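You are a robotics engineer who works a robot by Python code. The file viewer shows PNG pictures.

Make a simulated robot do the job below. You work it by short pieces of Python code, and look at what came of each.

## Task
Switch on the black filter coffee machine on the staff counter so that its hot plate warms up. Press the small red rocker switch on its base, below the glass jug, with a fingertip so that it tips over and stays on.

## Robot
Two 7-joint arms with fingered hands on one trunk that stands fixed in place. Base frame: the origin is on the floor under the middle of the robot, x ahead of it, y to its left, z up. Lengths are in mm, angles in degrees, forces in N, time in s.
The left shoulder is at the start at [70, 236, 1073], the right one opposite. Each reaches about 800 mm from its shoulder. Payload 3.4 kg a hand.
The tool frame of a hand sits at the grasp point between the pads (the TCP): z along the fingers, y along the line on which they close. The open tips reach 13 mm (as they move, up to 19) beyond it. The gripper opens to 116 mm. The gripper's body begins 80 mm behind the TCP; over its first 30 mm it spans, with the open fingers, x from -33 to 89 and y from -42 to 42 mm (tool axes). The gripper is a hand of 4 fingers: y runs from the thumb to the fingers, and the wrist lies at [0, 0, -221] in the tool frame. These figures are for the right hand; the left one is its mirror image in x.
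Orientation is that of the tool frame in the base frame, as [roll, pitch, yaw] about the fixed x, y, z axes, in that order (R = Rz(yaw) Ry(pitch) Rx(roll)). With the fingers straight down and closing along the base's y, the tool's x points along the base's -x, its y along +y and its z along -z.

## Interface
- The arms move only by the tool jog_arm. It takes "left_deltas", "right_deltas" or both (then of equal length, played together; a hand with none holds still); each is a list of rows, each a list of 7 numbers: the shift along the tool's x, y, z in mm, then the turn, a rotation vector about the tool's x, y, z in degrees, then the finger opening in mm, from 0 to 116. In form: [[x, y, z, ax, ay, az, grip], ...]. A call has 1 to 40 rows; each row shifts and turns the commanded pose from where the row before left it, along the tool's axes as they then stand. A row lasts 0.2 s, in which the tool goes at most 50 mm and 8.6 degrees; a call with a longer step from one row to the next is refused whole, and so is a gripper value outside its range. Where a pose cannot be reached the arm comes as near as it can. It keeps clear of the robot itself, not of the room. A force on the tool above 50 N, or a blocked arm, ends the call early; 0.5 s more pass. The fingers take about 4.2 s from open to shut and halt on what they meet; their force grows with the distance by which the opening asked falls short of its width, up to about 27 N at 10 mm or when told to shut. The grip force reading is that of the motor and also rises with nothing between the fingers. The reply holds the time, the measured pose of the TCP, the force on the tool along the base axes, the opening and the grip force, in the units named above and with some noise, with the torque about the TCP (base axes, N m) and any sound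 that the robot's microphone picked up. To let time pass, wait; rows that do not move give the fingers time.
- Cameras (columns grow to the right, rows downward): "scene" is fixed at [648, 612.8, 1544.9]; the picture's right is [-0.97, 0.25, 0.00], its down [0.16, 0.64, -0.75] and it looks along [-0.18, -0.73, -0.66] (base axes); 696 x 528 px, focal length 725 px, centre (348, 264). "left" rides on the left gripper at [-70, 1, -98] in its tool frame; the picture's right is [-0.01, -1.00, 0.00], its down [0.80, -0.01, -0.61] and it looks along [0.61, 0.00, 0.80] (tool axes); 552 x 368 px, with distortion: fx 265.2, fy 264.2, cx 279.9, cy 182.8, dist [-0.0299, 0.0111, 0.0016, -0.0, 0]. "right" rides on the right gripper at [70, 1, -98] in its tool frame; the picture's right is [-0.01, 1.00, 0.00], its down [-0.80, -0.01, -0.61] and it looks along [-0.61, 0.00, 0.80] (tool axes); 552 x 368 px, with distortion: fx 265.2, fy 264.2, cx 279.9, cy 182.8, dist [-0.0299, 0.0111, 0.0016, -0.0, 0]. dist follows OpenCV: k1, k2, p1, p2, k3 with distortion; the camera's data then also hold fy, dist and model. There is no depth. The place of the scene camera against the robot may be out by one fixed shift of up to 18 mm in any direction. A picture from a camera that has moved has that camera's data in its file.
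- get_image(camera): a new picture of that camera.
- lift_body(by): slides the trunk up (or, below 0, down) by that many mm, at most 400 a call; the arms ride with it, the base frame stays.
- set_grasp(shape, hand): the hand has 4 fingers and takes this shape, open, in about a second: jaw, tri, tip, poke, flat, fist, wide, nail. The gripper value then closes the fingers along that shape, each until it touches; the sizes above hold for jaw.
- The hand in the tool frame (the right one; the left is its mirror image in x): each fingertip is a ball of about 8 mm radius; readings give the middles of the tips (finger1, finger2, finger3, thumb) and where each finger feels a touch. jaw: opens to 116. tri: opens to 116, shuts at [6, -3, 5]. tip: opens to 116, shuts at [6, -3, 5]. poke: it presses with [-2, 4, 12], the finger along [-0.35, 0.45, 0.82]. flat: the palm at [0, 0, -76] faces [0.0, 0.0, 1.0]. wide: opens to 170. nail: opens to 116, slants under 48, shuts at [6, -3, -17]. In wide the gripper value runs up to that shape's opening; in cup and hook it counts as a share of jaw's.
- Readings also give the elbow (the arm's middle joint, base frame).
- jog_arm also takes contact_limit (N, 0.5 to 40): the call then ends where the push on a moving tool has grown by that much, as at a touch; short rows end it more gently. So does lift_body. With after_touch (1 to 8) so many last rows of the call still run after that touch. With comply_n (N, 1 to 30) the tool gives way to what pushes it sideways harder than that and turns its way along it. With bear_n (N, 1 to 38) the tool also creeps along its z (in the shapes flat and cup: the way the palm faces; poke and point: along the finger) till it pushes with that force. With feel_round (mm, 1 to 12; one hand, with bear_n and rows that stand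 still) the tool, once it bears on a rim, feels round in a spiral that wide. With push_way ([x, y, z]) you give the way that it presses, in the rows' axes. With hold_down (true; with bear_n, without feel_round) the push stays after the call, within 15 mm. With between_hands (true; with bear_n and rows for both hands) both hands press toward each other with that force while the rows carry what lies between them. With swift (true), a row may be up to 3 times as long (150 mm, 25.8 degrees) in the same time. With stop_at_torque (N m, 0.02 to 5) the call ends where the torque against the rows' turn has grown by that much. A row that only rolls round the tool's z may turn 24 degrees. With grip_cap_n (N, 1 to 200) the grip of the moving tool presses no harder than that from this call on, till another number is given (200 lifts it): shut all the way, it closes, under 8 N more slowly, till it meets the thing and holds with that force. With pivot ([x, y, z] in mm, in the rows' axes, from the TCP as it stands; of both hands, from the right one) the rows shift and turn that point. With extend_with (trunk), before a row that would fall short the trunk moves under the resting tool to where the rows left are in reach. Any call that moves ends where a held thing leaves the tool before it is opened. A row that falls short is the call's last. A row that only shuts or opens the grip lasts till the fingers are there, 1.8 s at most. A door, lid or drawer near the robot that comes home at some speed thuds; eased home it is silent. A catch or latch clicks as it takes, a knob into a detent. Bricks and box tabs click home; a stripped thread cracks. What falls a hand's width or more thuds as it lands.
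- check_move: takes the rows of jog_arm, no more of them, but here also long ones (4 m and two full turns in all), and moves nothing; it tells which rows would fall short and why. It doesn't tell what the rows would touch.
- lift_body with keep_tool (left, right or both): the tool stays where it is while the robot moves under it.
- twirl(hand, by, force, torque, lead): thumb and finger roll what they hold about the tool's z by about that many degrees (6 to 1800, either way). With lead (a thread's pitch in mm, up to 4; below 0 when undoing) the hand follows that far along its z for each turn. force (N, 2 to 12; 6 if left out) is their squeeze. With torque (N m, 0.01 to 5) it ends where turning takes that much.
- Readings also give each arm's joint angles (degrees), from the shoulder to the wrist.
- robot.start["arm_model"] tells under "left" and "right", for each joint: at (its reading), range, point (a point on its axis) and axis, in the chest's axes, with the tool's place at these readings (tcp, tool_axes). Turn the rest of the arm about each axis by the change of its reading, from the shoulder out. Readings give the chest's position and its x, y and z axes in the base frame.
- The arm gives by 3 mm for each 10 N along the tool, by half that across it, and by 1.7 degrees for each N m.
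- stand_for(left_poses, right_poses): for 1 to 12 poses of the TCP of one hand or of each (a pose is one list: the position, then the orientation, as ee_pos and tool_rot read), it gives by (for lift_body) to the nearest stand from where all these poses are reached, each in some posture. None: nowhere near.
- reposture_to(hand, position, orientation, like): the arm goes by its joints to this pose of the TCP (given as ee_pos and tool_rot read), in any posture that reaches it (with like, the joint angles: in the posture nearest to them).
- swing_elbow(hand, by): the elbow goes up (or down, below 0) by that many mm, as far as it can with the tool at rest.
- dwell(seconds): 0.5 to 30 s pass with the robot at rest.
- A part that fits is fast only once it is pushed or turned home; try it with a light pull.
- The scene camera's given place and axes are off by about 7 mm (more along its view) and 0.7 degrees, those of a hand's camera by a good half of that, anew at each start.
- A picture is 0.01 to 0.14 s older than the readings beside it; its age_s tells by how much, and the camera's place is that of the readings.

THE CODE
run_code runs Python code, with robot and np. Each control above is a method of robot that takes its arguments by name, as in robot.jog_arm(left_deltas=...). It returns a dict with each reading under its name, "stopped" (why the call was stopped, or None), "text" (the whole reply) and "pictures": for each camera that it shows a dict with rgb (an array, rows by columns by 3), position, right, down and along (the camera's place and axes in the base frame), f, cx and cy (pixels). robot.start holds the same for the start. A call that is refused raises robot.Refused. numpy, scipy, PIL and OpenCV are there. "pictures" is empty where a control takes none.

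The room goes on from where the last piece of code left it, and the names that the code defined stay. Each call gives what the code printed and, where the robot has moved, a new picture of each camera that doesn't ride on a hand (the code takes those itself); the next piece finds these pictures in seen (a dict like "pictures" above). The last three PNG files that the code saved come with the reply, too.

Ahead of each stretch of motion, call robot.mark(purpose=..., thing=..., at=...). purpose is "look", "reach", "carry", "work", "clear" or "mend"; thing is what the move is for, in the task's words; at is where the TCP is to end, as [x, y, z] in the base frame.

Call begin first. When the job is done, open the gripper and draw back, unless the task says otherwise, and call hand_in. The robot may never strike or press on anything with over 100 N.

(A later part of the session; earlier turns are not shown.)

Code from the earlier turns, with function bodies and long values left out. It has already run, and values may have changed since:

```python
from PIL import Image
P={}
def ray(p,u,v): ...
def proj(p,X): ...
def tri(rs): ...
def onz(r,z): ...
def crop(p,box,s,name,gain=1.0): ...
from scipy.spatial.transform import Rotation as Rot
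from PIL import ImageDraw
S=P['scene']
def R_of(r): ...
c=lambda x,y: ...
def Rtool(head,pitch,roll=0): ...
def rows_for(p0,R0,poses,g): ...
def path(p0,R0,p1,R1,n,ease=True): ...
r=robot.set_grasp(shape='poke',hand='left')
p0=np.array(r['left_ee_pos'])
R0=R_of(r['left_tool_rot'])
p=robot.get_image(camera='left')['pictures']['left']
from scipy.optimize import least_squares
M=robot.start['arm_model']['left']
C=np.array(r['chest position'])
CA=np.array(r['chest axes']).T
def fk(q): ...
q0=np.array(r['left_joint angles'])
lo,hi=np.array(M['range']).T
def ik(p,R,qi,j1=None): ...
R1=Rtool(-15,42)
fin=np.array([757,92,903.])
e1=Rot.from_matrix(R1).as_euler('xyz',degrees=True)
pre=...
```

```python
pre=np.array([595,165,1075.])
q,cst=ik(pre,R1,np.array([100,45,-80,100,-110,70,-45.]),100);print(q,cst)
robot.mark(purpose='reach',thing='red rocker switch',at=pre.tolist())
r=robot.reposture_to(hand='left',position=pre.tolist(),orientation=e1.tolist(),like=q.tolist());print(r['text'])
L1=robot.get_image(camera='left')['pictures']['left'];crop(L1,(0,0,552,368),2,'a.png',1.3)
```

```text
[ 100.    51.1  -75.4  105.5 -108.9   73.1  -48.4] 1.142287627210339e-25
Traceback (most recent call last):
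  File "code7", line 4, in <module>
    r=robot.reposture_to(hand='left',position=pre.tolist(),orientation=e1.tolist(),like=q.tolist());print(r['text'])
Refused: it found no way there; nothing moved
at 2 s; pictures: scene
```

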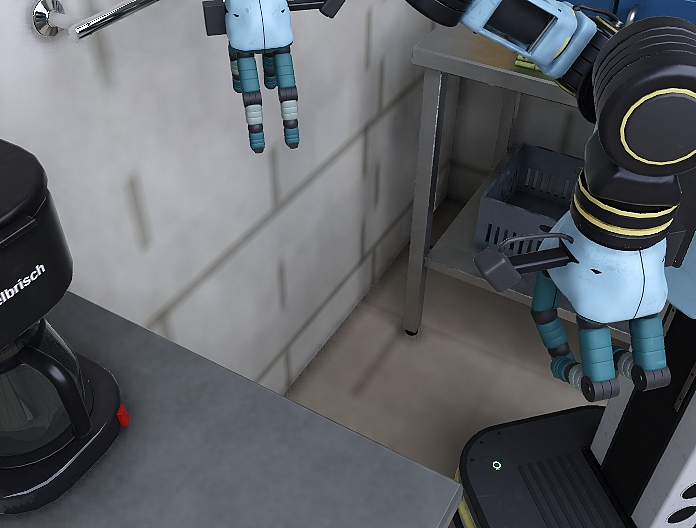

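```python
def segd(x,a,b):
    t=np.clip((x-a)@(b-a)/((b-a)@(b-a)),0,1);return np.linalg.norm(x-a-t*(b-a))
res=[]
for pre in ([590,170,1000],[560,190,1010],[590,220,1020],[550,230,1040],[520,240,1050],[600,150,990],[580,250,1040]):
  pre=np.array(pre,float)
  for head,pitch in [(-15,42),(-28,42),(-15,55)]:
   for j1,j3 in [(100,-90),(125,-115)]:
    q,cst=ik(pre,Rtool(head,pitch),np.array([j1,50,j3,100,-105,55,-45.]),j1)
    if cst>1: continue
    tr=np.array([fk(q0+(q-q0)*s)[0] for s in np.linspace(0,1,21)])
    print(pre,head,pitch,q,'dev %.0f len %.0f sink %.0f'%(max(segd(x,p0,pre) for x in tr),np.linalg.norm(np.diff(tr,axis=0),axis=1).sum()+np.linalg.norm(fin-pre),pre[2]-tr[:,2].min()))
```

```text
[ 590.  170. 1000.] -15 42 [ 100.    56.5  -88.2  112.6 -115.    62.2  -41.7] dev 200 len 796 sink 39
[ 590.  170. 1000.] -15 42 [ 125.    53.2 -117.2  112.6 -107.9   49.7  -35.8] dev 193 len 789 sink 36
[ 590.  170. 1000.] -28 42 [ 100.    60.   -88.6  109.3 -102.1   53.7  -62.7] dev 188 len 770 sink 25
[ 590.  170. 1000.] -28 42 [ 125.    56.8 -118.3  109.3  -93.6   41.5  -60.4] dev 182 len 765 sink 23
[ 590.  170. 1000.] -15 55 [ 100.    48.8  -83.7  100.9 -102.4   74.6  -51. ] dev 188 len 784 sink 37
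[ 590.  170. 1000.] -15 55 [ 125.    46.  -114.9  100.9  -88.6   59.2  -49.3] dev 173 len 763 sink 30
[ 560.  190. 1010.] -15 42 [ 100.    63.5  -85.3  119.6 -112.9   64.5  -42.8] dev 186 len 782 sink 34
[ 560.  190. 1010.] -15 42 [ 125.    61.5 -113.2  119.6 -107.7   54.5  -38.5] dev 184 len 786 sink 32
[ 560.  190. 1010.] -28 42 [ 100.    67.   -85.8  116.  -100.1   56.   -63.7] dev 174 len 757 sink 22
[ 560.  190. 1010.] -28 42 [ 125.    65.2 -114.2  115.9  -94.2   46.7  -62.2] dev 174 len 765 sink 21
[ 560.  190. 1010.] -15 55 [ 100.    55.4  -80.9  108.3 -101.    77.2  -50.6] dev 175 len 770 sink 32
[ 560.  190. 1010.] -15 55 [ 125.    54.  -110.6  108.3  -90.5   64.1  -49.2] dev 166 len 759 sink 27
[ 590.  220. 1020.] -15 42 [ 100.    63.5  -84.7  111.4 -108.6   62.1  -51.5] dev 191 len 778 sink 36
[ 590.  220. 1020.] -15 42 [ 125.    61.5 -113.8  111.4 -102.1   51.8  -48.2] dev 189 len 782 sink 38
[ 590.  220. 1020.] -28 42 [100.   65.9 -85.2 106.9 -94.5  55.6 -73.3] dev 179 len 752 sink 25
[ 590.  220. 1020.] -28 42 [ 125.    64.  -114.9  106.9  -86.3   45.9  -73.2] dev 177 len 757 sink 27
[ 590.  220. 1020.] -15 55 [100.   54.9 -80.3  99.6 -99.   76.4 -58.9] dev 184 len 775 sink 37
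[ 590.  220. 1020.] -15 55 [ 125.    53.3 -111.8   99.6  -86.5   63.1  -58.3] dev 174 len 766 sink 37
[ 550.  230. 1040.] -15 42 [ 100.    69.8  -79.4  119.3 -105.7   66.7  -51.3] dev 171 len 763 sink 35
[ 550.  230. 1040.] -15 42 [ 125.    69.3 -107.1  119.3 -101.1   59.   -49.2] dev 174 len 779 sink 37
[ 550.  230. 1040.] -28 42 [100.   72.6 -80.2 114.8 -92.6  60.1 -72.1] dev 160 len 738 sink 24
[ 550.  230. 1040.] -28 42 [ 125.    72.  -108.1  114.8  -87.4   53.2  -72.1] dev 164 len 758 sink 27
[ 550.  230. 1040.] -15 55 [100.   60.7 -75.3 107.9 -97.   81.3 -57. ] dev 165 len 762 sink 35
[ 550.  230. 1040.] -15 55 [ 125.    60.7 -104.9  107.9  -87.9   70.2  -56.5] dev 162 len 763 sink 35
[ 520.  240. 1050.] -15 42 [ 100.    75.1  -75.9  124.8 -102.8   69.1  -51.6] dev 157 len 751 sink 31
[ 520.  240. 1050.] -15 42 [ 125.    75.2 -102.8  124.8  -99.6   63.4  -50.3] dev 165 len 777 sink 35
[ 520.  240. 1050.] -28 42 [100.   78.1 -76.9 120.2 -90.1  62.4 -72.2] dev 146 len 728 sink 21
[ 520.  240. 1050.] -28 42 [ 125.    78.1 -103.8  120.2  -86.8   57.8  -72.3] dev 156 len 758 sink 25
[ 520.  240. 1050.] -15 55 [100.   65.6 -72.1 113.7 -94.7  83.9 -56.1] dev 152 len 751 sink 32
[ 520.  240. 1050.] -15 55 [ 125.    66.2 -100.6  113.7  -87.7   74.6  -55.9] dev 153 len 761 sink 33
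[600. 150. 990.] -15 42 [ 100.    52.1  -90.3  110.1 -117.1   61.3  -38.9] dev 207 len 809 sink 40
[600. 150. 990.] -15 42 [ 125.    47.8 -119.7  110.1 -109.2   47.4  -31.6] dev 197 len 794 sink 36
[600. 150. 990.] -28 42 [ 100.    55.8  -90.7  107.2 -104.5   52.3  -59.6] dev 196 len 783 sink 27
[600. 150. 990.] -28 42 [ 125.    51.5 -120.9  107.2  -95.1   38.5  -56.3] dev 187 len 770 sink 23
[600. 150. 990.] -15 55 [ 100.    44.9  -85.7   98.3 -103.6   73.   -49.2] dev 195 len 795 sink 38
[600. 150. 990.] -15 55 [ 125.    41.  -117.5   98.3  -87.9   56.2  -47.3] dev 175 len 768 sink 29
[ 580.  250. 1040.] -15 42 [ 100.    68.1  -80.8  111.6 -104.1   64.1  -57.3] dev 181 len 770 sink 36
[ 580.  250. 1040.] -15 42 [ 125.    67.2 -109.6  111.6  -98.2   55.6  -55.4] dev 184 len 783 sink 40
[ 580.  250. 1040.] -28 42 [100.   70.  -81.4 106.4 -90.   58.9 -78.8] dev 170 len 746 sink 25
[ 580.  250. 1040.] -28 42 [ 125.    69.  -110.6  106.4  -82.9   50.9  -79.4] dev 172 len 759 sink 30
[ 580.  250. 1040.] -15 55 [100.   58.8 -76.5  99.8 -96.7  79.5 -63.2] dev 177 len 775 sink 39
[ 580.  250. 1040.] -15 55 [ 125.    58.3 -107.7   99.8  -85.6   67.7  -63. ] dev 172 len 774 sink 41
at 2 s; pictures: none, as the robot has not moved
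```

```python
pre=np.array([560,195,1020.]);Ra=Rtool(-25,42)
q,cst=ik(pre,Ra,np.array([100,65,-85,115,-100,56,-60.]),100);print(q,cst)
robot.mark(purpose='reach',thing='red rocker switch',at=pre.tolist())
r=robot.reposture_to(hand='left',position=pre.tolist(),orientation=Rot.from_matrix(Ra).as_euler('xyz',degrees=True).tolist(),like=q.tolist());print(r['text'])
L1=robot.get_image(camera='left')['pictures']['left'];crop(L1,(0,0,552,368),2,'a.png',1.3)
```

```text
[ 100.    66.8  -83.9  116.3 -101.8   58.9  -60.1] 1.1044905731774274e-25
time_s: 4.7
left_ee_pos: [561.2, 195.4, 1018.9]
left_tool_rot: [180.0, 47.9, 154.9]
left_wrist_force: [0.2, -0.1, 1.0]
left_torque: [-0.01, -0.03, 0.0]
left_opening: 0.0
left_grasp_force: 0.0
left_shape: poke
left_fingertips: [[-18.7, 13.5, -20.9], [19.0, 12.9, -21.0], [18.9, -13.3, -21.2], [-0.9, -0.2, 6.5]]
left_joint angles: [97.0, 66.7, -80.1, 116.6, -102.4, 60.3, -60.4]
left_elbow: [204.0, 478.2, 1096.7]
right_ee_pos: [558.7, -114.5, 1127.0]
right_tool_rot: [-179.9, -0.2, 179.9]
right_wrist_force: [0.1, 0.8, 0.2]
right_torque: [0.0, 0.01, 0.01]
right_opening: 115.6
right_grasp_force: 0.0
right_shape: jaw
right_fingertips: [[18.9, 66.3, 4.7], [-18.8, 66.5, 6.0], [-19.7, -65.9, 5.4], [19.2, -66.2, 5.7]]
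right_joint angles: [121.3, 4.4, -95.4, 31.8, -70.3, 114.7, 120.2]
right_elbow: [308.3, -227.6, 1213.2]
trunk travel left (down, up): [-580.0, 360.0]
chest position: [3.9, 1.4, 1074.1]
chest axes: [[1.0, 0.0, -0.003], [0.0, 1.0, -0.001], [0.003, 0.001, 1.0]]
at 5 s; pictures: scene, a.png
```

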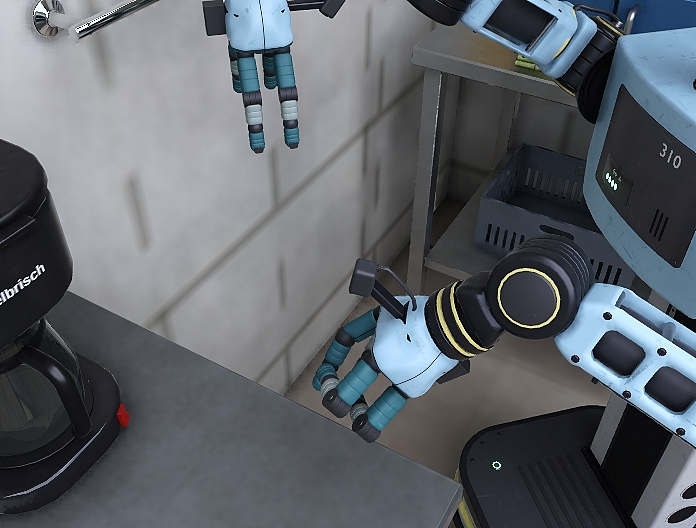

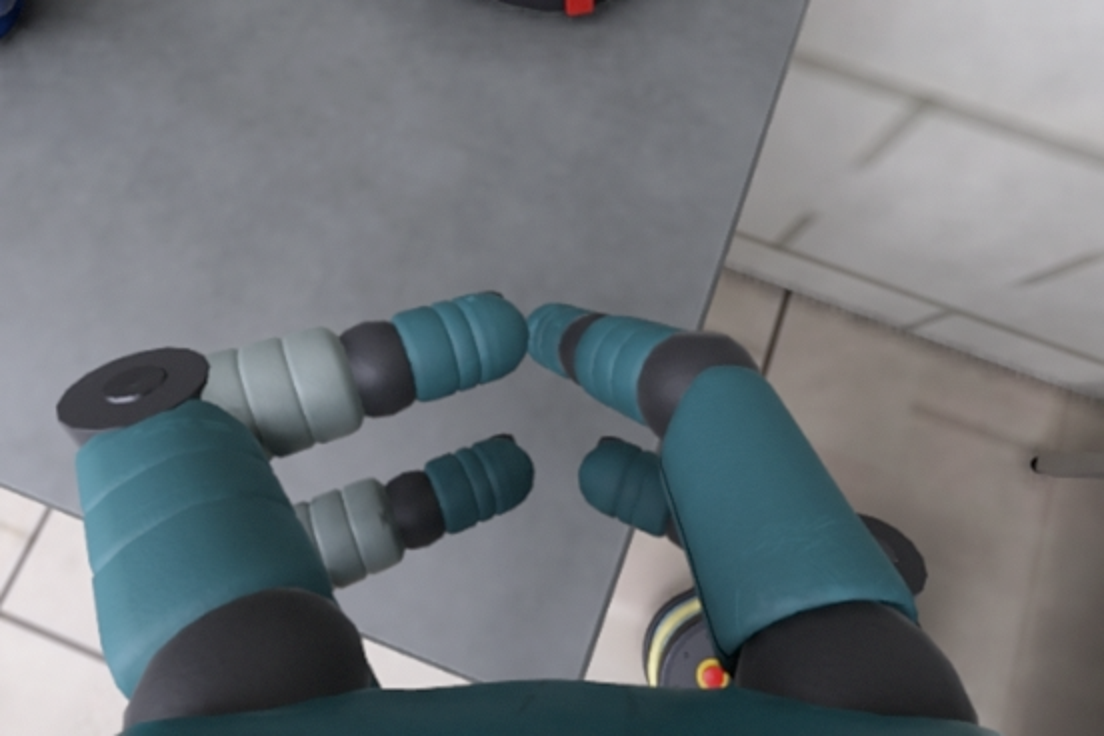

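```python
crop(L1,(240,0,330,40),10,'a.png',1.5)
print(tri([ray(L1,296.5,5.5),ray(S,*c(598,560))]),tri([ray(L1,283.5,6.5),ray(S,*c(575,660))]))
for zz in (880,890,900,910):
    print(zz,[onz(ray(L1,*uv),zz) for uv in [(402,3),(365,117),(291,335)]],onz(ray(P['left'],331.5,22),zz),onz(ray(P['right'],400,120),zz),onz(ray(L1,275,5),zz))
def cur(r): return np.array(r['left_ee_pos']),R_of(r['left_tool_rot'])
pc,Rc=cur(r)
ps=path(pc,Rc,np.array([695,110,935.]),R1,7)+[(np.array([735,99,905.]),R1),(np.array([770,90,900.]),R1)]
print(robot.check_move(left_deltas=rows_for(pc,Rc,ps,0))['text'])
```

```text
(array([760.1,  79.9, 885.2]), [np.float64(4.292514193754609), np.float64(4.292514193754621)]) (array([762.3,  95.2, 888.2]), [np.float64(4.238021278712935), np.float64(4.2380212787128935)])
880 [array([714.8, -31. , 880. ]), array([607.6,  75.9, 880. ]), array([451.1, 234.2, 880. ])] [433.4 250.4 880. ] [642.6  52.2 880. ] [771.6 103.7 880. ]
890 [array([707.9, -21.7, 890. ]), array([604.9,  81. , 890. ]), array([454.5, 233.2, 890. ])] [434.4 252.1 890. ] [638.1  47.4 890. ] [762.5 107.8 890. ]
900 [array([700.9, -12.4, 900. ]), array([602.1,  86.2, 900. ]), array([457.9, 232.1, 900. ])] [435.4 253.8 900. ] [633.7  42.6 900. ] [753.4 111.8 900. ]
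910 [array([694. ,  -3.1, 910. ]), array([599.4,  91.3, 910. ]), array([461.3, 231. , 910. ])] [436.3 255.5 910. ] [629.2  37.8 910. ] [744.3 115.8 910. ]
every row is in reach
left fingertips at the last pose, as now bent (base frame): [[770.0, 103.0, 930.0], [745.0, 110.0, 901.0], [738.0, 85.0, 901.0], [774.0, 89.0, 898.0]]
at 5 s; pictures: scene, a.png
```

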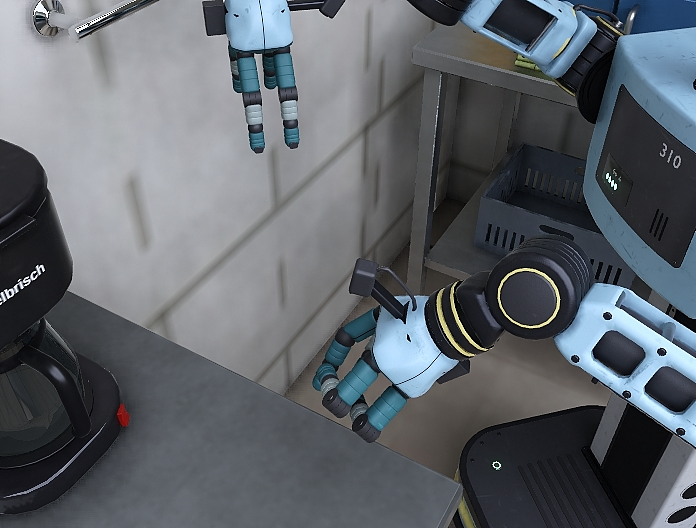

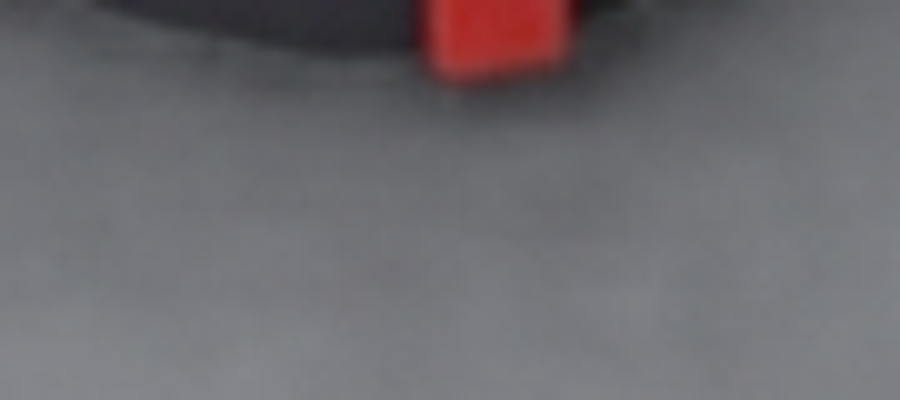

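```python
tg=np.array([690,115,942.])
robot.mark(purpose='reach',thing='red rocker switch',at=tg.tolist())
r=robot.jog_arm(left_deltas=rows_for(pc,Rc,path(pc,Rc,tg,R1,7),0));print(r['text'])
L2=robot.get_image(camera='left')['pictures']['left'];crop(L2,(0,0,552,368),2,'a.png',1.3)
u,v=proj(L2,[760,95,903]);u=int(u);v=int(v);print(u-50,v-45);crop(L2,(u-50,v-45,u+50,v+45),10,'b.png',1.5)
```

```text
time_s: 7.2
left_ee_pos: [688.3, 115.4, 941.6]
left_tool_rot: [-179.7, 48.1, 165.4]
left_wrist_force: [-0.1, 0.2, 0.9]
left_torque: [0.03, -0.01, 0.01]
left_opening: 0.0
left_grasp_force: 0.1
left_shape: poke
left_fingertips: [[-18.7, 13.5, -20.9], [19.0, 12.9, -21.0], [18.9, -13.3, -21.2], [-0.9, -0.2, 6.5]]
left_joint angles: [90.7, 35.6, -87.8, 85.6, -121.3, 54.6, -45.2]
left_elbow: [309.1, 372.1, 1078.4]
right_ee_pos: [558.9, -115.2, 1127.1]
right_tool_rot: [-179.9, -0.2, 179.9]
right_wrist_force: [-0.4, -0.5, -0.5]
right_torque: [-0.02, 0.01, -0.01]
right_opening: 115.6
right_grasp_force: 0.1
right_shape: jaw
right_fingertips: [[18.9, 66.3, 4.7], [-18.8, 66.5, 6.0], [-19.7, -65.9, 5.4], [19.2, -66.2, 5.7]]
right_joint angles: [121.4, 4.3, -95.3, 31.7, -70.3, 114.8, 120.2]
right_elbow: [308.3, -227.6, 1213.2]
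left joints allow a turn about the tool's z of: [130.0, -250.0]
trunk travel left (down, up): [-580.0, 360.0]
chest position: [3.0, 0.8, 1072.2]
chest axes: [[1.0, 0.0, -0.0035], [0.0, 1.0, -0.0005], [0.0035, 0.0005, 1.0]]
232 30
at 7 s; pictures: scene, a.png, b.png
```

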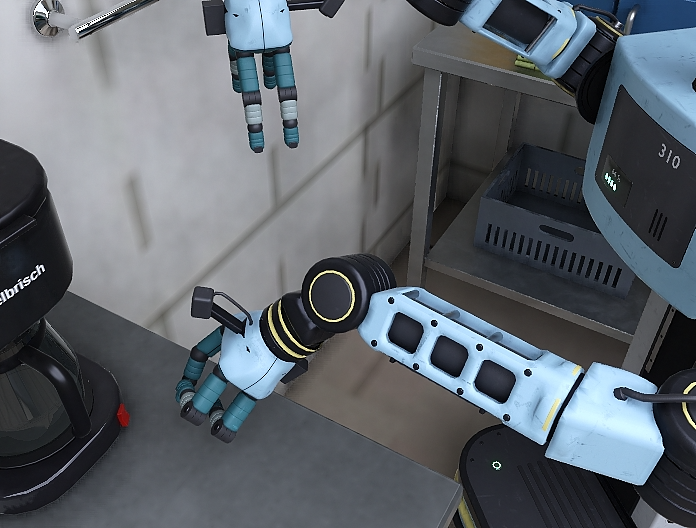

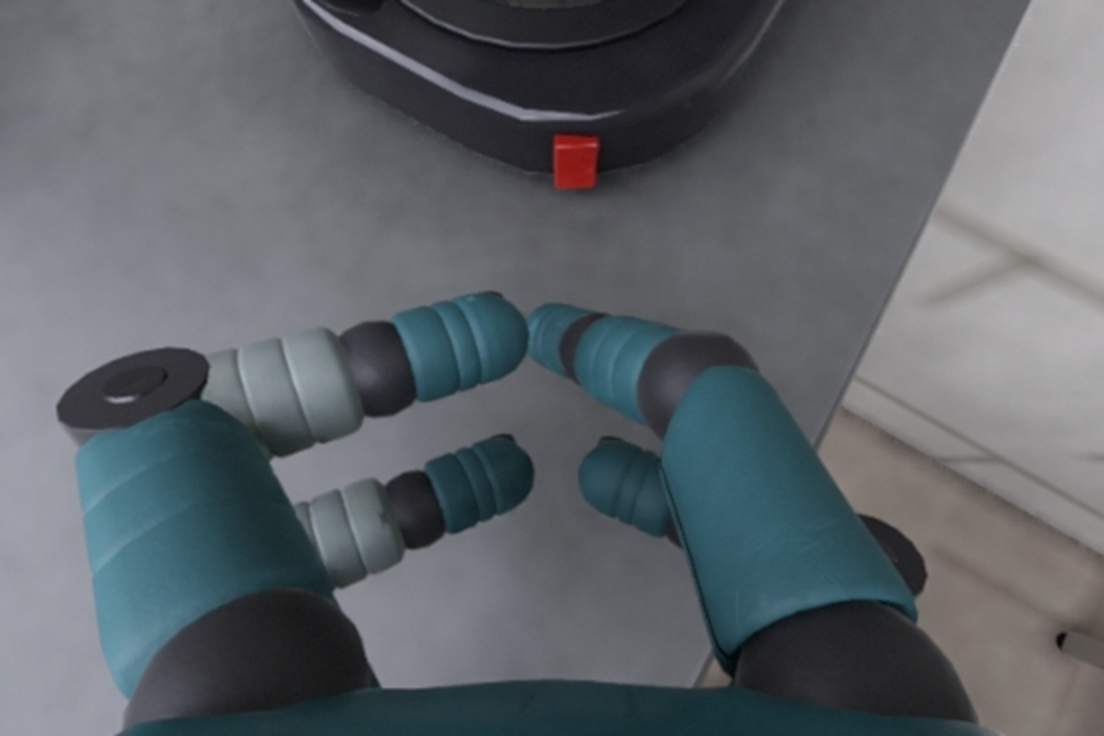

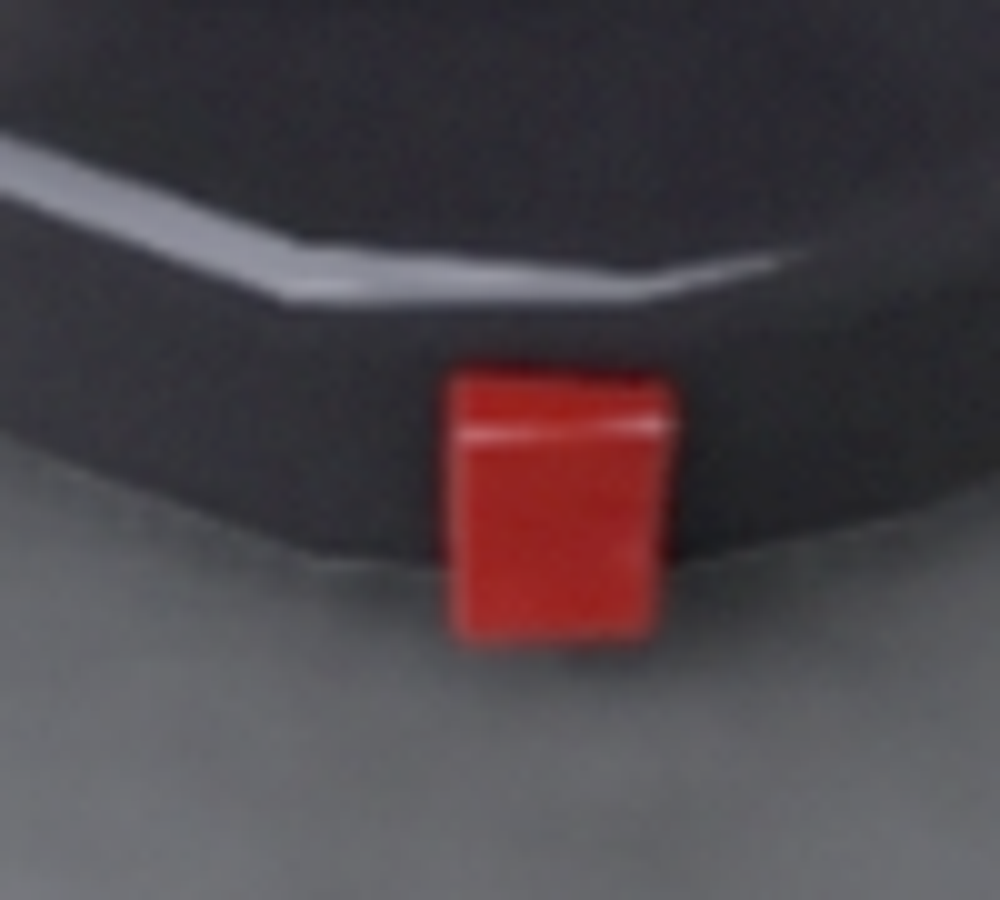

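```python
def avgpic(cam,n=6):
    ps=[robot.get_image(camera=cam)['pictures'][cam] for _ in range(n)]
    p=dict(ps[0])
    for k in ('position','right','down','along'): p[k]=np.mean([x[k] for x in ps],0)
    p['rgb']=np.mean([x['rgb'] for x in ps],0).round().astype(np.uint8);return p
L2=avgpic('left');S2=avgpic('scene')
b2=lambda x,y:(232+x/10-.5,30+y/10-.5)
b1=lambda x,y:(240+x/10-.5,y/10-.5)
print('BL',tri([ray(L1,*b1(435,85)),ray(L2,*b2(455,643))]),'BR',tri([ray(L1,*b1(570,66)),ray(L2,*b2(657,637))]))
print('BL',tri([ray(S,*c(575,662)),ray(L2,*b2(455,643))]),'BR',tri([ray(S,*c(600,560)),ray(L2,*b2(657,637))]))
print('TL',tri([ray(S,*c(520,540)),ray(L2,*b2(448,437))]),'TR',tri([ray(S,*c(537,435)),ray(L2,*b2(674,423))]))
for zz in (870,880,890,900):
    f=lambda X:round(float(X[:2]@[.7105,.7037]),1)
    print(zz,[f(onz(ray(L2,*uv),zz)) for uv in [(513,1),(421,202),(352,335)]],[f(onz(ray(L1,*uv),zz)) for uv in [(402,3),(365,117),(291,335)]],f(onz(ray(P['right'],400,120),zz)),f(onz(ray(S,285,396),zz)),onz(ray(L2,*b2(440,570)),zz))
pc,Rc=cur(r)
box=(100,330,260,460);s=7
crop(S2,box,s,'a.png',1.4);im=Image.open('a.png');d=ImageDraw.Draw(im)
for f in r['left_fingertips']:
    X=pc+Rc@f;u,v=(proj(S2,X)+.5-box[:2])*s;rr=8*725/((X-S2['position'])@S2['along'])*s;d.ellipse((u-rr,v-rr,u+rr,v+rr),outline='yellow')
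im.save('a.png')
box=(190,120,370,280);s=6
crop(L2,box,s,'b.png',1.4);im=Image.open('b.png');d=ImageDraw.Draw(im)
for f in r['left_fingertips']:
    X=pc+Rc@f;u,v=(proj(L2,X)+.5-box[:2])*s;rr=8*265/((X-L2['position'])@L2['along'])*s;d.ellipse((u-rr,v-rr,u+rr,v+rr),outline='yellow')
im.save('b.png')
crop(S2,(105,395,145,435),24,'c.png',1.2)
```

```text
BL (array([757.1, 100.2, 887.6]), [np.float64(0.41641000812622997), np.float64(0.41641000812639195)]) BR (array([753.6,  85.9, 887.7]), [np.float64(0.13363540652442027), np.float64(0.13363540652436606)])
BL (array([759.2,  98.1, 892.6]), [np.float64(5.054732124656383), np.float64(5.054732124656439)]) BR (array([756.6,  84.1, 891.6]), [np.float64(4.925256913260616), np.float64(4.9252569132605295)])
TL (array([761.1,  97.7, 913.7]), [np.float64(4.948247643034477), np.float64(4.9482476430344535)]) TR (array([759.3,  83.5, 912.8]), [np.float64(5.07564674090331), np.float64(5.075646740903387)])
870 [484.9, 480.3, 481.7] [484.4, 483.4, 483.7] 499.9 473.0 [772.7  97.  870. ]
880 [488.8, 484.5, 485.8] [486.0, 485.1, 485.3] 493.3 479.2 [766.9  98.4 880. ]
890 [492.7, 488.6, 489.9] [487.6, 486.8, 487.0] 486.8 485.4 [761.1  99.8 890. ]
900 [496.6, 492.7, 493.9] [489.3, 488.5, 488.7] 480.2 491.6 [755.4 101.2 900. ]
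at 7 s; pictures: a.png, b.png, c.png
```

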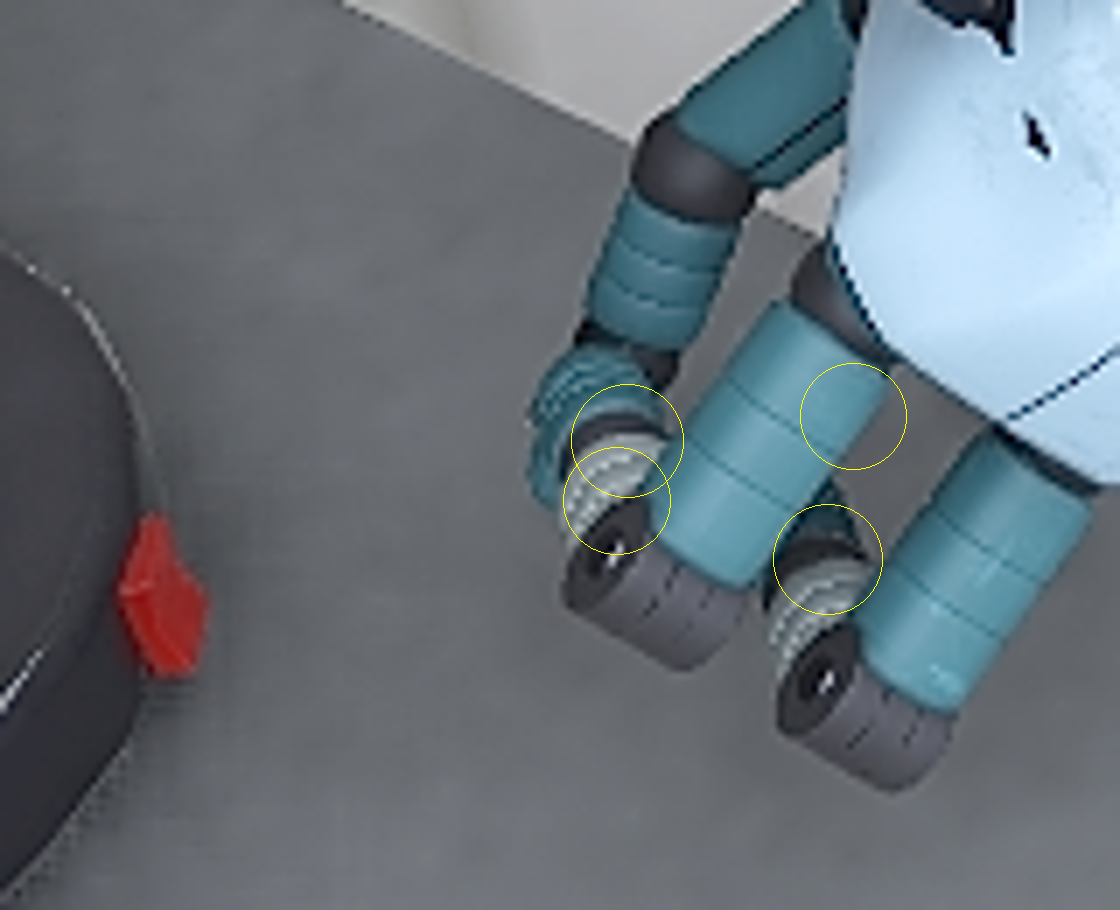

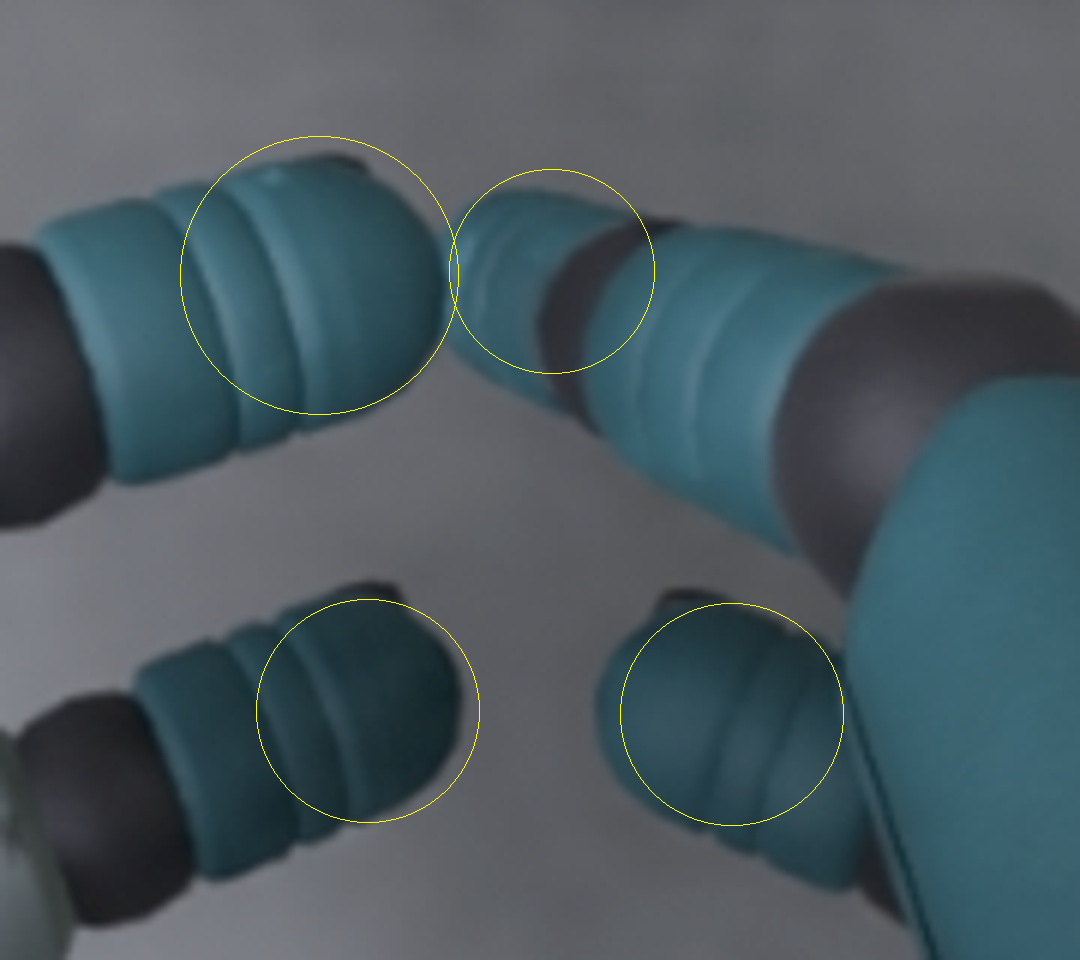

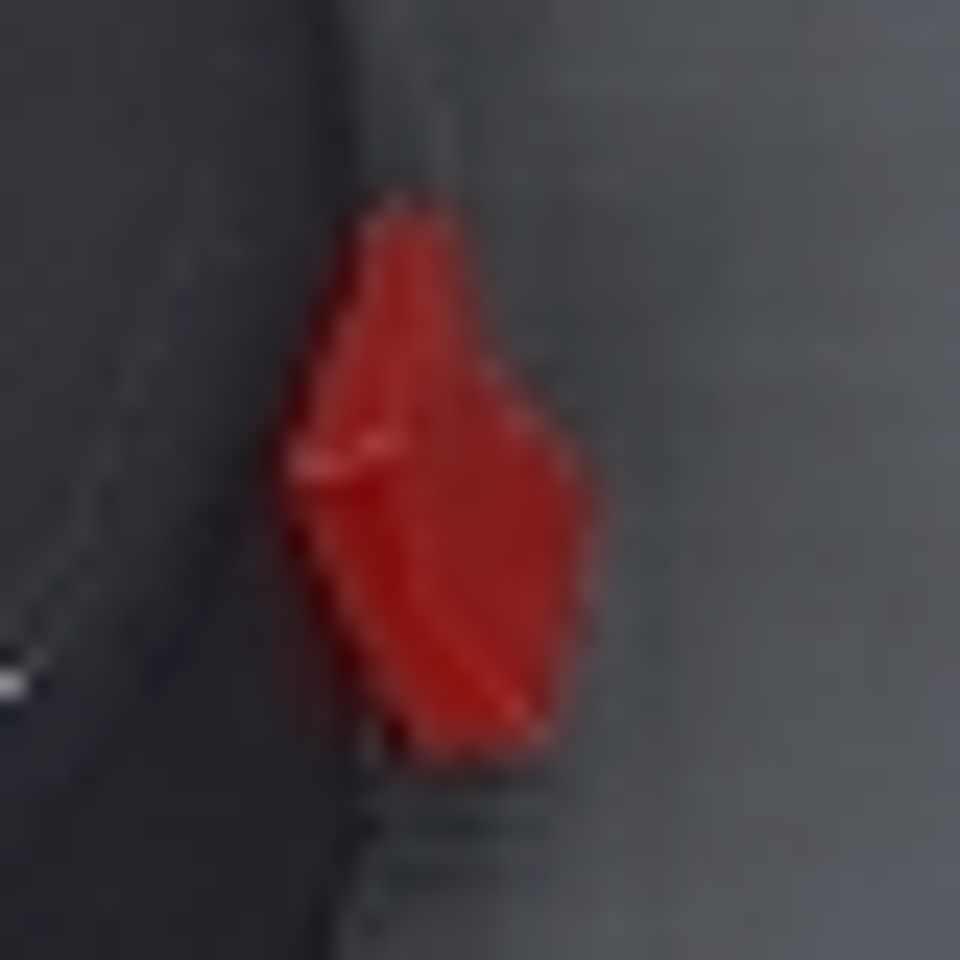

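```python
def adj(p,x):
    q=dict(p);A=np.c_[p['right'],p['down'],p['along']]
    q['position']=p['position']+A@x[:3];B=A@Rot.from_rotvec(np.radians(x[3:6])).as_matrix()
    q['right'],q['down'],q['along']=B.T;return q
tips2=[pc+Rc@f for f in r['left_fingertips']]
cb=lambda x,y:(190+x/6-.5,120+y/6-.5); ca=lambda x,y:(100+x/7-.5,330+y/7-.5); cc=lambda x,y:(105+x/24-.5,395+y/24-.5)
st=robot.start
tl=[np.array(st['left_ee_pos'])+R_of(st['left_tool_rot'])@f for f in st['left_fingertips']]
tr_=[np.array(st['right_ee_pos'])+R_of(st['right_tool_rot'])@f for f in st['right_fingertips']]
known=[('L',L2,tips2[0],cb(310,290),1.2),('L',L2,tips2[1],cb(352,708),1.2),('L',L2,tips2[2],cb(705,715),1.2),('L',L2,tips2[3],cb(535,290),1.2),
 ('S',S,tips2[0],ca(590,402),1),('S',S,tips2[3],ca(580,463),1),
 ('S',S,tl[0],(592,444),2.5),('S',S,tl[1],(641,433),2.5),('S',S,tl[3],(512,308.5),2),('S',S,tl[2],(553,301),2),('S',S,tr_[1],(256,143.5),1.5),('S',S,tr_[0],(291,139),1.5)]
obs=[('L',L1,0,b1(435,85)),('L',L1,1,b1(570,66)),('L',L2,0,b2(455,643)),('L',L2,1,b2(657,637)),('L',L2,2,b2(448,437)),('L',L2,3,b2(674,423)),
 ('S',S,0,cc(555,750)),('S',S,1,cc(605,490)),('S',S,2,cc(400,445)),('S',S,3,cc(450,195)),
 ('S',S,4,(461,485)),('L',P['left'],4,(331.5,23))]
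def solve():
    def f(x):
        X=x[12:27].reshape(5,3);e=[*(x[:3]/2.5),*(x[3:6]/.3),*(x[6:9]/10),*(x[9:12]/.5)]
        for k,p,Y,uv,s in known: e+=list((proj(adj(p,x[:6] if k=='L' else x[6:12]),Y)-uv)/s)
        for k,p,i,uv in obs: e+=list((proj(adj(p,x[:6] if k=='L' else x[6:12]),X[i])-uv)/.7)
        n=np.array([np.cos(x[27]),np.sin(x[27]),0])
        for k,p,uvs in [('L',L2,[(421,202),(352,335)]),('L',L1,[(402,3),(365,117),(291,335)]),('S',S,[(285,396),(68,291)])]:
            for uv in uvs: e.append((onz(ray(adj(p,x[:6] if k=='L' else x[6:12]),*uv),X[4,2])-X[4])@n/1.5)
        return e
    s=least_squares(f,np.r_[np.zeros(12),757,100,888,754,86,888,760,99,909,757,85,909,435,250,885,.78])
    return s.x,np.sqrt(np.diag(np.linalg.inv(s.jac.T@s.jac))),s
x,sd,s=solve();print(x[:12]);print(x[12:27].reshape(5,3));print(sd[12:27]);print(s.fun)
for zz in (875,880,885): print(onz(ray(adj(L2,x[:6]),*b2(440,570)),zz))
print(onz(ray(adj(L2,x[:6]),*b2(450,368)),x[20]))
```

```text
[ 1.1 -0.9 -2.5 -0.1  0.1 -0.  -0.7  9.9 11.3  0.2  0.3  0. ]
[[757.3  98.6 888.9]
 [754.6  84.1 888.1]
 [759.4  98.3 910.7]
 [757.2  84.1 910.1]
 [434.1 248.2 878.3]]
[0.8 0.7 1.7 0.9 0.8 1.7 0.9 0.6 1.6 0.9 0.8 1.7 1.  1.3 3.2]
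[ 0.4 -0.3 -1.  -0.2  0.3 -0.1 -0.1  1.   1.1  0.3  0.5  0.1 -0.7  0.1  0.3  0.8  0.8  0.3  0.1 -1.1 -0.1 -0.2 -0.   0.1 -0.1 -0.2  0.5 -0.1 -0.6
  0.8  0.2  0.2 -0.6  1.  -0.5  0.1  0.4  0.4 -0.6  0.2 -0.4 -0.1  0.3 -0.1  0.  -0.1 -0.   0.  -0.2 -0.3  0.1 -0.2  0.2  0.2 -0.  -0.   0.6 -0.4
  0.3 -0.2 -1.2 -0.2  0.4 -0.1  0.1 -1.1  0.9]
[771.1  96.1 875. ]
[768.2  96.8 880. ]
[765.3  97.5 885. ]
[764.   97.  910.7]
at 7 s; pictures: none, as the robot has not moved
```

```python
K,e=tri([ray(adj(L2,x[:6]),67.5,192),ray(adj(S,x[6:12]),*ca(605,555))]);print('knuckle cap in tool',Rc.T@(K-pc),e)
R2=Rtool(-13,46);dpush=np.array([np.cos(np.radians(-11)),np.sin(np.radians(-11)),0])
face=np.array([757.3,91.1,895.5]);tipl=np.array(r['left_fingertips'][3])
tg=face-dpush*(8+15)+[0,0,2]-R2@tipl;print(tg)
robot.mark(purpose='reach',thing='red rocker switch',at=tg.tolist())
r=robot.jog_arm(left_deltas=rows_for(pc,Rc,path(pc,Rc,tg,R2,6),0));print(r['text'])
pc,Rc=cur(r);print([pc+Rc@f for f in r['left_fingertips']])
L3=avgpic('left');S3=avgpic('scene')
crop(L3,(0,0,552,368),2,'a.png',1.3);crop(L3,(230,90,330,190),10,'b.png',1.5);crop(S3,(95,375,195,465),10,'c.png',1.4)
```

```text
knuckle cap in tool [-26.5  56.6 -44.7] [np.float64(0.27402279582711575), np.float64(0.2740227958269063)]
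[729.7  96.8 901.6]
time_s: 8.8
left_ee_pos: [729.4, 98.3, 904.0]
left_tool_rot: [179.7, 44.0, 166.4]
left_wrist_force: [0.6, -0.3, 0.5]
left_torque: [-0.01, -0.01, 0.03]
left_opening: 0.0
left_grasp_force: 0.1
left_shape: poke
left_fingertips: [[-18.7, 13.5, -20.9], [19.0, 12.9, -21.0], [18.9, -13.3, -21.2], [-0.9, -0.2, 6.5]]
left_joint angles: [88.2, 22.7, -88.5, 65.2, -117.3, 52.6, -52.4]
left_elbow: [330.6, 312.0, 1064.3]
right_ee_pos: [558.5, -114.1, 1126.1]
right_tool_rot: [-179.9, -0.2, 179.9]
right_wrist_force: [-0.5, 0.1, -0.9]
right_torque: [0.03, 0.02, -0.02]
right_opening: 115.6
right_grasp_force: 0.0
right_shape: jaw
right_fingertips: [[18.9, 66.3, 4.7], [-18.8, 66.5, 6.0], [-19.7, -65.9, 5.4], [19.2, -66.2, 5.7]]
right_joint angles: [121.4, 4.4, -95.3, 31.8, -70.3, 114.8, 120.2]
right_elbow: [308.3, -227.6, 1213.2]
left joints allow a turn about the tool's z of: [120.0, -250.0]
trunk travel left (down, up): [-580.0, 360.0]
chest position: [3.2, 0.5, 1072.2]
chest axes: [[1.0, 0.0, -0.0038], [0.0, 1.0, -0.0002], [0.0038, 0.0002, 1.0]]
[array([731.5, 111.6, 932.1]), array([704.9, 117.4, 906. ]), array([698.8,  91.9, 906.1]), array([734.4,  96.9, 899.9])]
at 9 s; pictures: scene, a.png, b.png, c.png
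```

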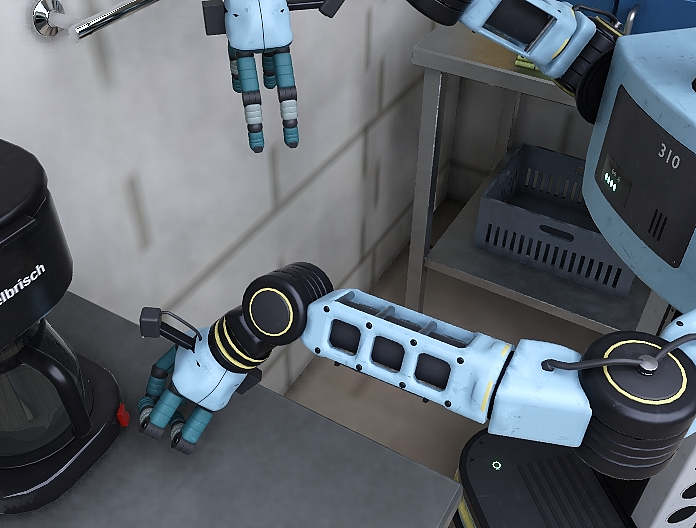

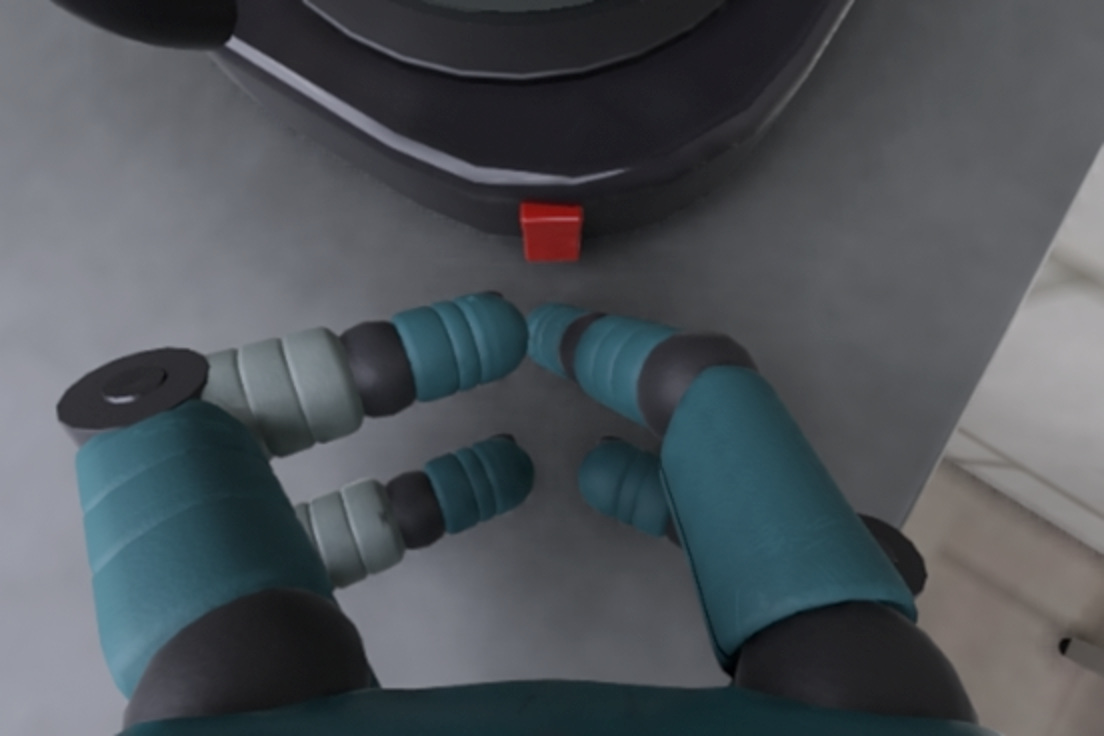

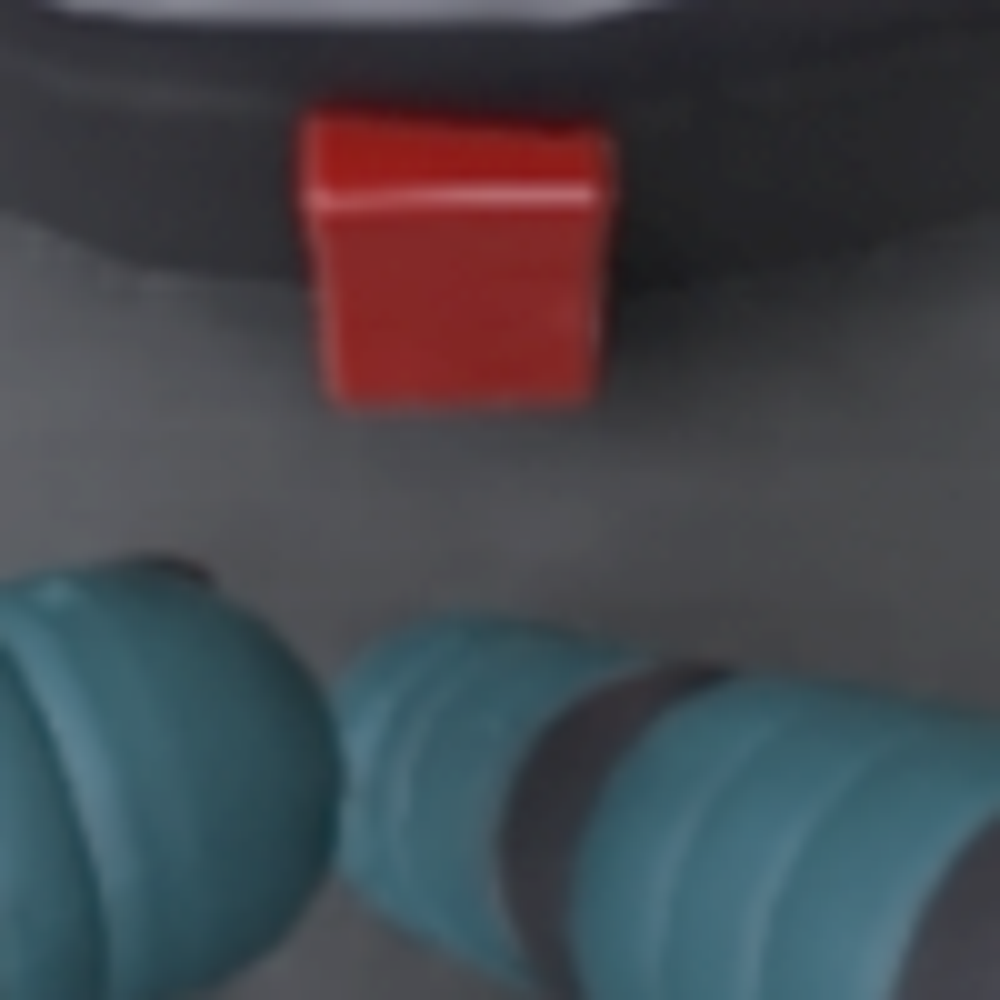

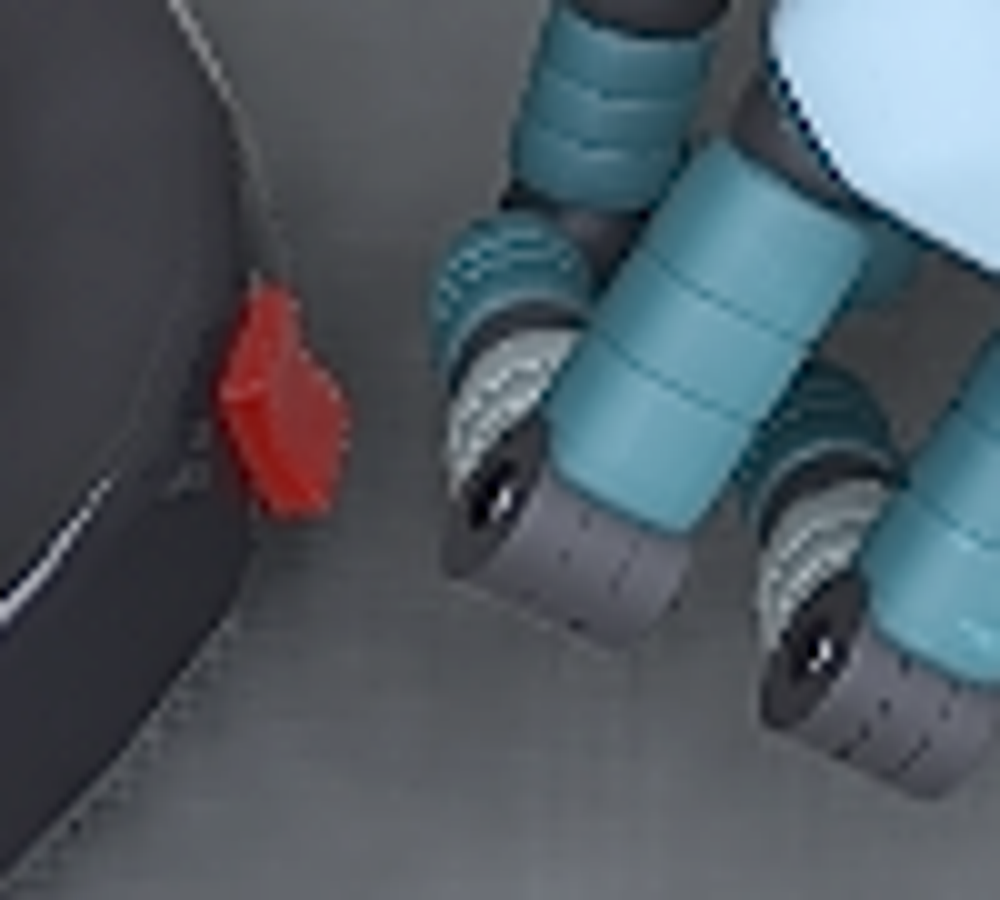

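```python
b3=lambda x,y:(230+x/10-.5,90+y/10-.5)
obs+=[('L',L3,0,b3(333,410)),('L',L3,1,b3(598,406)),('L',L3,2,b3(303,203)),('L',L3,3,b3(613,193))]
known+=[('S',S,pc+Rc@r['left_fingertips'][0],(95+51.0-.5,375+29.3-.5),1)]
x,sd,s=solve();X=x[12:27].reshape(5,3);print(x[:12]);print(X);print(sd[12:27]);print(s.fun)
for zz in (870,875,880,885): print(onz(ray(adj(L2,x[:6]),*b2(440,570)),zz),onz(ray(adj(L3,x[:6]),*b3(305,285)),zz))
print(robot.get_image(camera='left')['text'][:200])
```

```text
[ 1.9 -0.5 -2.3  0.1 -0.4 -0.1 -1.   9.2 10.4  0.1  0.3 -0. ]
[[757.5  99.8 889.9]
 [754.6  86.  889.7]
 [759.9  99.1 911. ]
 [757.5  85.4 910.8]
 [434.9 250.3 881.1]]
[0.6 0.4 1.3 0.6 0.5 1.4 0.6 0.4 1.3 0.6 0.5 1.4 0.9 1.1 2.9]
[ 0.8 -0.2 -0.9  0.4 -1.2 -0.5 -0.1  0.9  1.   0.2  0.6 -0.  -1.  -0.2  0.3  0.7  0.9  0.4  0.4 -1.1  0.2 -0.6  0.2 -0.3 -0.2 -0.2  0.3 -0.1 -0.7
  0.8  0.1  0.2 -0.5  1.  -0.4  0.1  0.2  0.8  1.2  0.8 -0.3  0.3 -1.5 -0.5 -1.7 -0.4 -0.8 -0.9 -1.5 -0.5 -0.3 -0.4  0.2 -0.2 -0.2  0.3 -0.1  0.1
  0.8 -0.4  0.6 -0.2  0.5  0.1  1.3  0.2  0.7  0.7  1.1  0.4 -1.2 -0.5  0.6 -0.2 -0.3 -1.1  0.9]
[774.5  96.2 870. ] [772.3  99.9 870. ]
[771.6  96.9 875. ] [770.4  99.9 875. ]
[768.6  97.5 880. ] [768.4  99.9 880. ]
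[765.7  98.2 885. ] [766.5  99.9 885. ]
taken
at 9 s; pictures: none, as the robot has not moved
```

```python
face=np.array([757.0,92.6,893.8])
a=face-dpush*(8+3)-Rc@tipl
ps=[(pc+(a-pc)*t,Rc) for t in (.35,.72,1)]+[(a+dpush*k*.9,Rc) for k in range(1,11)]
robot.mark(purpose='work',thing='red rocker switch',at=ps[-1][0].tolist())
r=robot.jog_arm(left_deltas=rows_for(pc,Rc,ps,0),contact_limit=6);print(r['text'])
pc,Rc=cur(r);print([pc+Rc@f for f in r['left_fingertips']])
L4=avgpic('left');S4=avgpic('scene')
crop(L4,(0,0,552,368),2,'a.png',1.3);crop(L4,(230,110,330,210),10,'b.png',1.5);crop(S4,(95,375,195,465),10,'c.png',1.4)
```

```text
time_s: 11.7
left_ee_pos: [746.4, 92.1, 897.0]
left_tool_rot: [179.7, 44.0, 166.4]
left_wrist_force: [-1.8, 0.8, -0.1]
left_torque: [0.01, 0.04, 0.0]
left_opening: 0.0
left_grasp_force: 0.0
left_shape: poke
left_fingertips: [[-18.7, 13.5, -20.9], [19.0, 12.9, -21.0], [18.9, -13.3, -21.2], [-0.9, 1.2, 5.6]]
left_touch: [-, -, -, [-3.8, -1.1, 13.7]]
left_joint angles: [87.4, 18.3, -88.1, 57.0, -115.6, 50.7, -56.4]
left_elbow: [339.1, 293.2, 1062.5]
right_ee_pos: [558.3, -114.0, 1126.0]
right_tool_rot: [-179.9, -0.2, 179.9]
right_wrist_force: [0.4, -0.4, 0.0]
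right_torque: [-0.03, 0.01, 0.04]
right_opening: 115.6
right_grasp_force: 0.0
right_shape: jaw
right_fingertips: [[18.9, 66.3, 4.7], [-18.8, 66.5, 6.0], [-19.7, -65.9, 5.4], [19.2, -66.2, 5.7]]
right_joint angles: [121.4, 4.3, -95.4, 31.6, -70.3, 114.8, 120.1]
right_elbow: [308.3, -227.6, 1213.2]
left joints allow a turn about the tool's z of: [120.0, -250.0]
trunk travel left (down, up): [-579.0, 361.0]
chest position: [2.8, 0.7, 1072.2]
chest axes: [[1.0, 0.0, -0.0033], [0.0, 1.0, -0.0004], [0.0033, 0.0004, 1.0]]
heard: click
stopped in row 12 (left hand): the force on the tool changed by as much as was asked; the commanded pose now lies on the row's line, as far along as the tool got
[array([748.5, 105.4, 925.1]), array([721.9, 111.2, 899. ]), array([715.8,  85.7, 899.1]), array([751.1,  92.2, 893.6])]
at 12 s; pictures: scene, a.png, b.png, c.png
```

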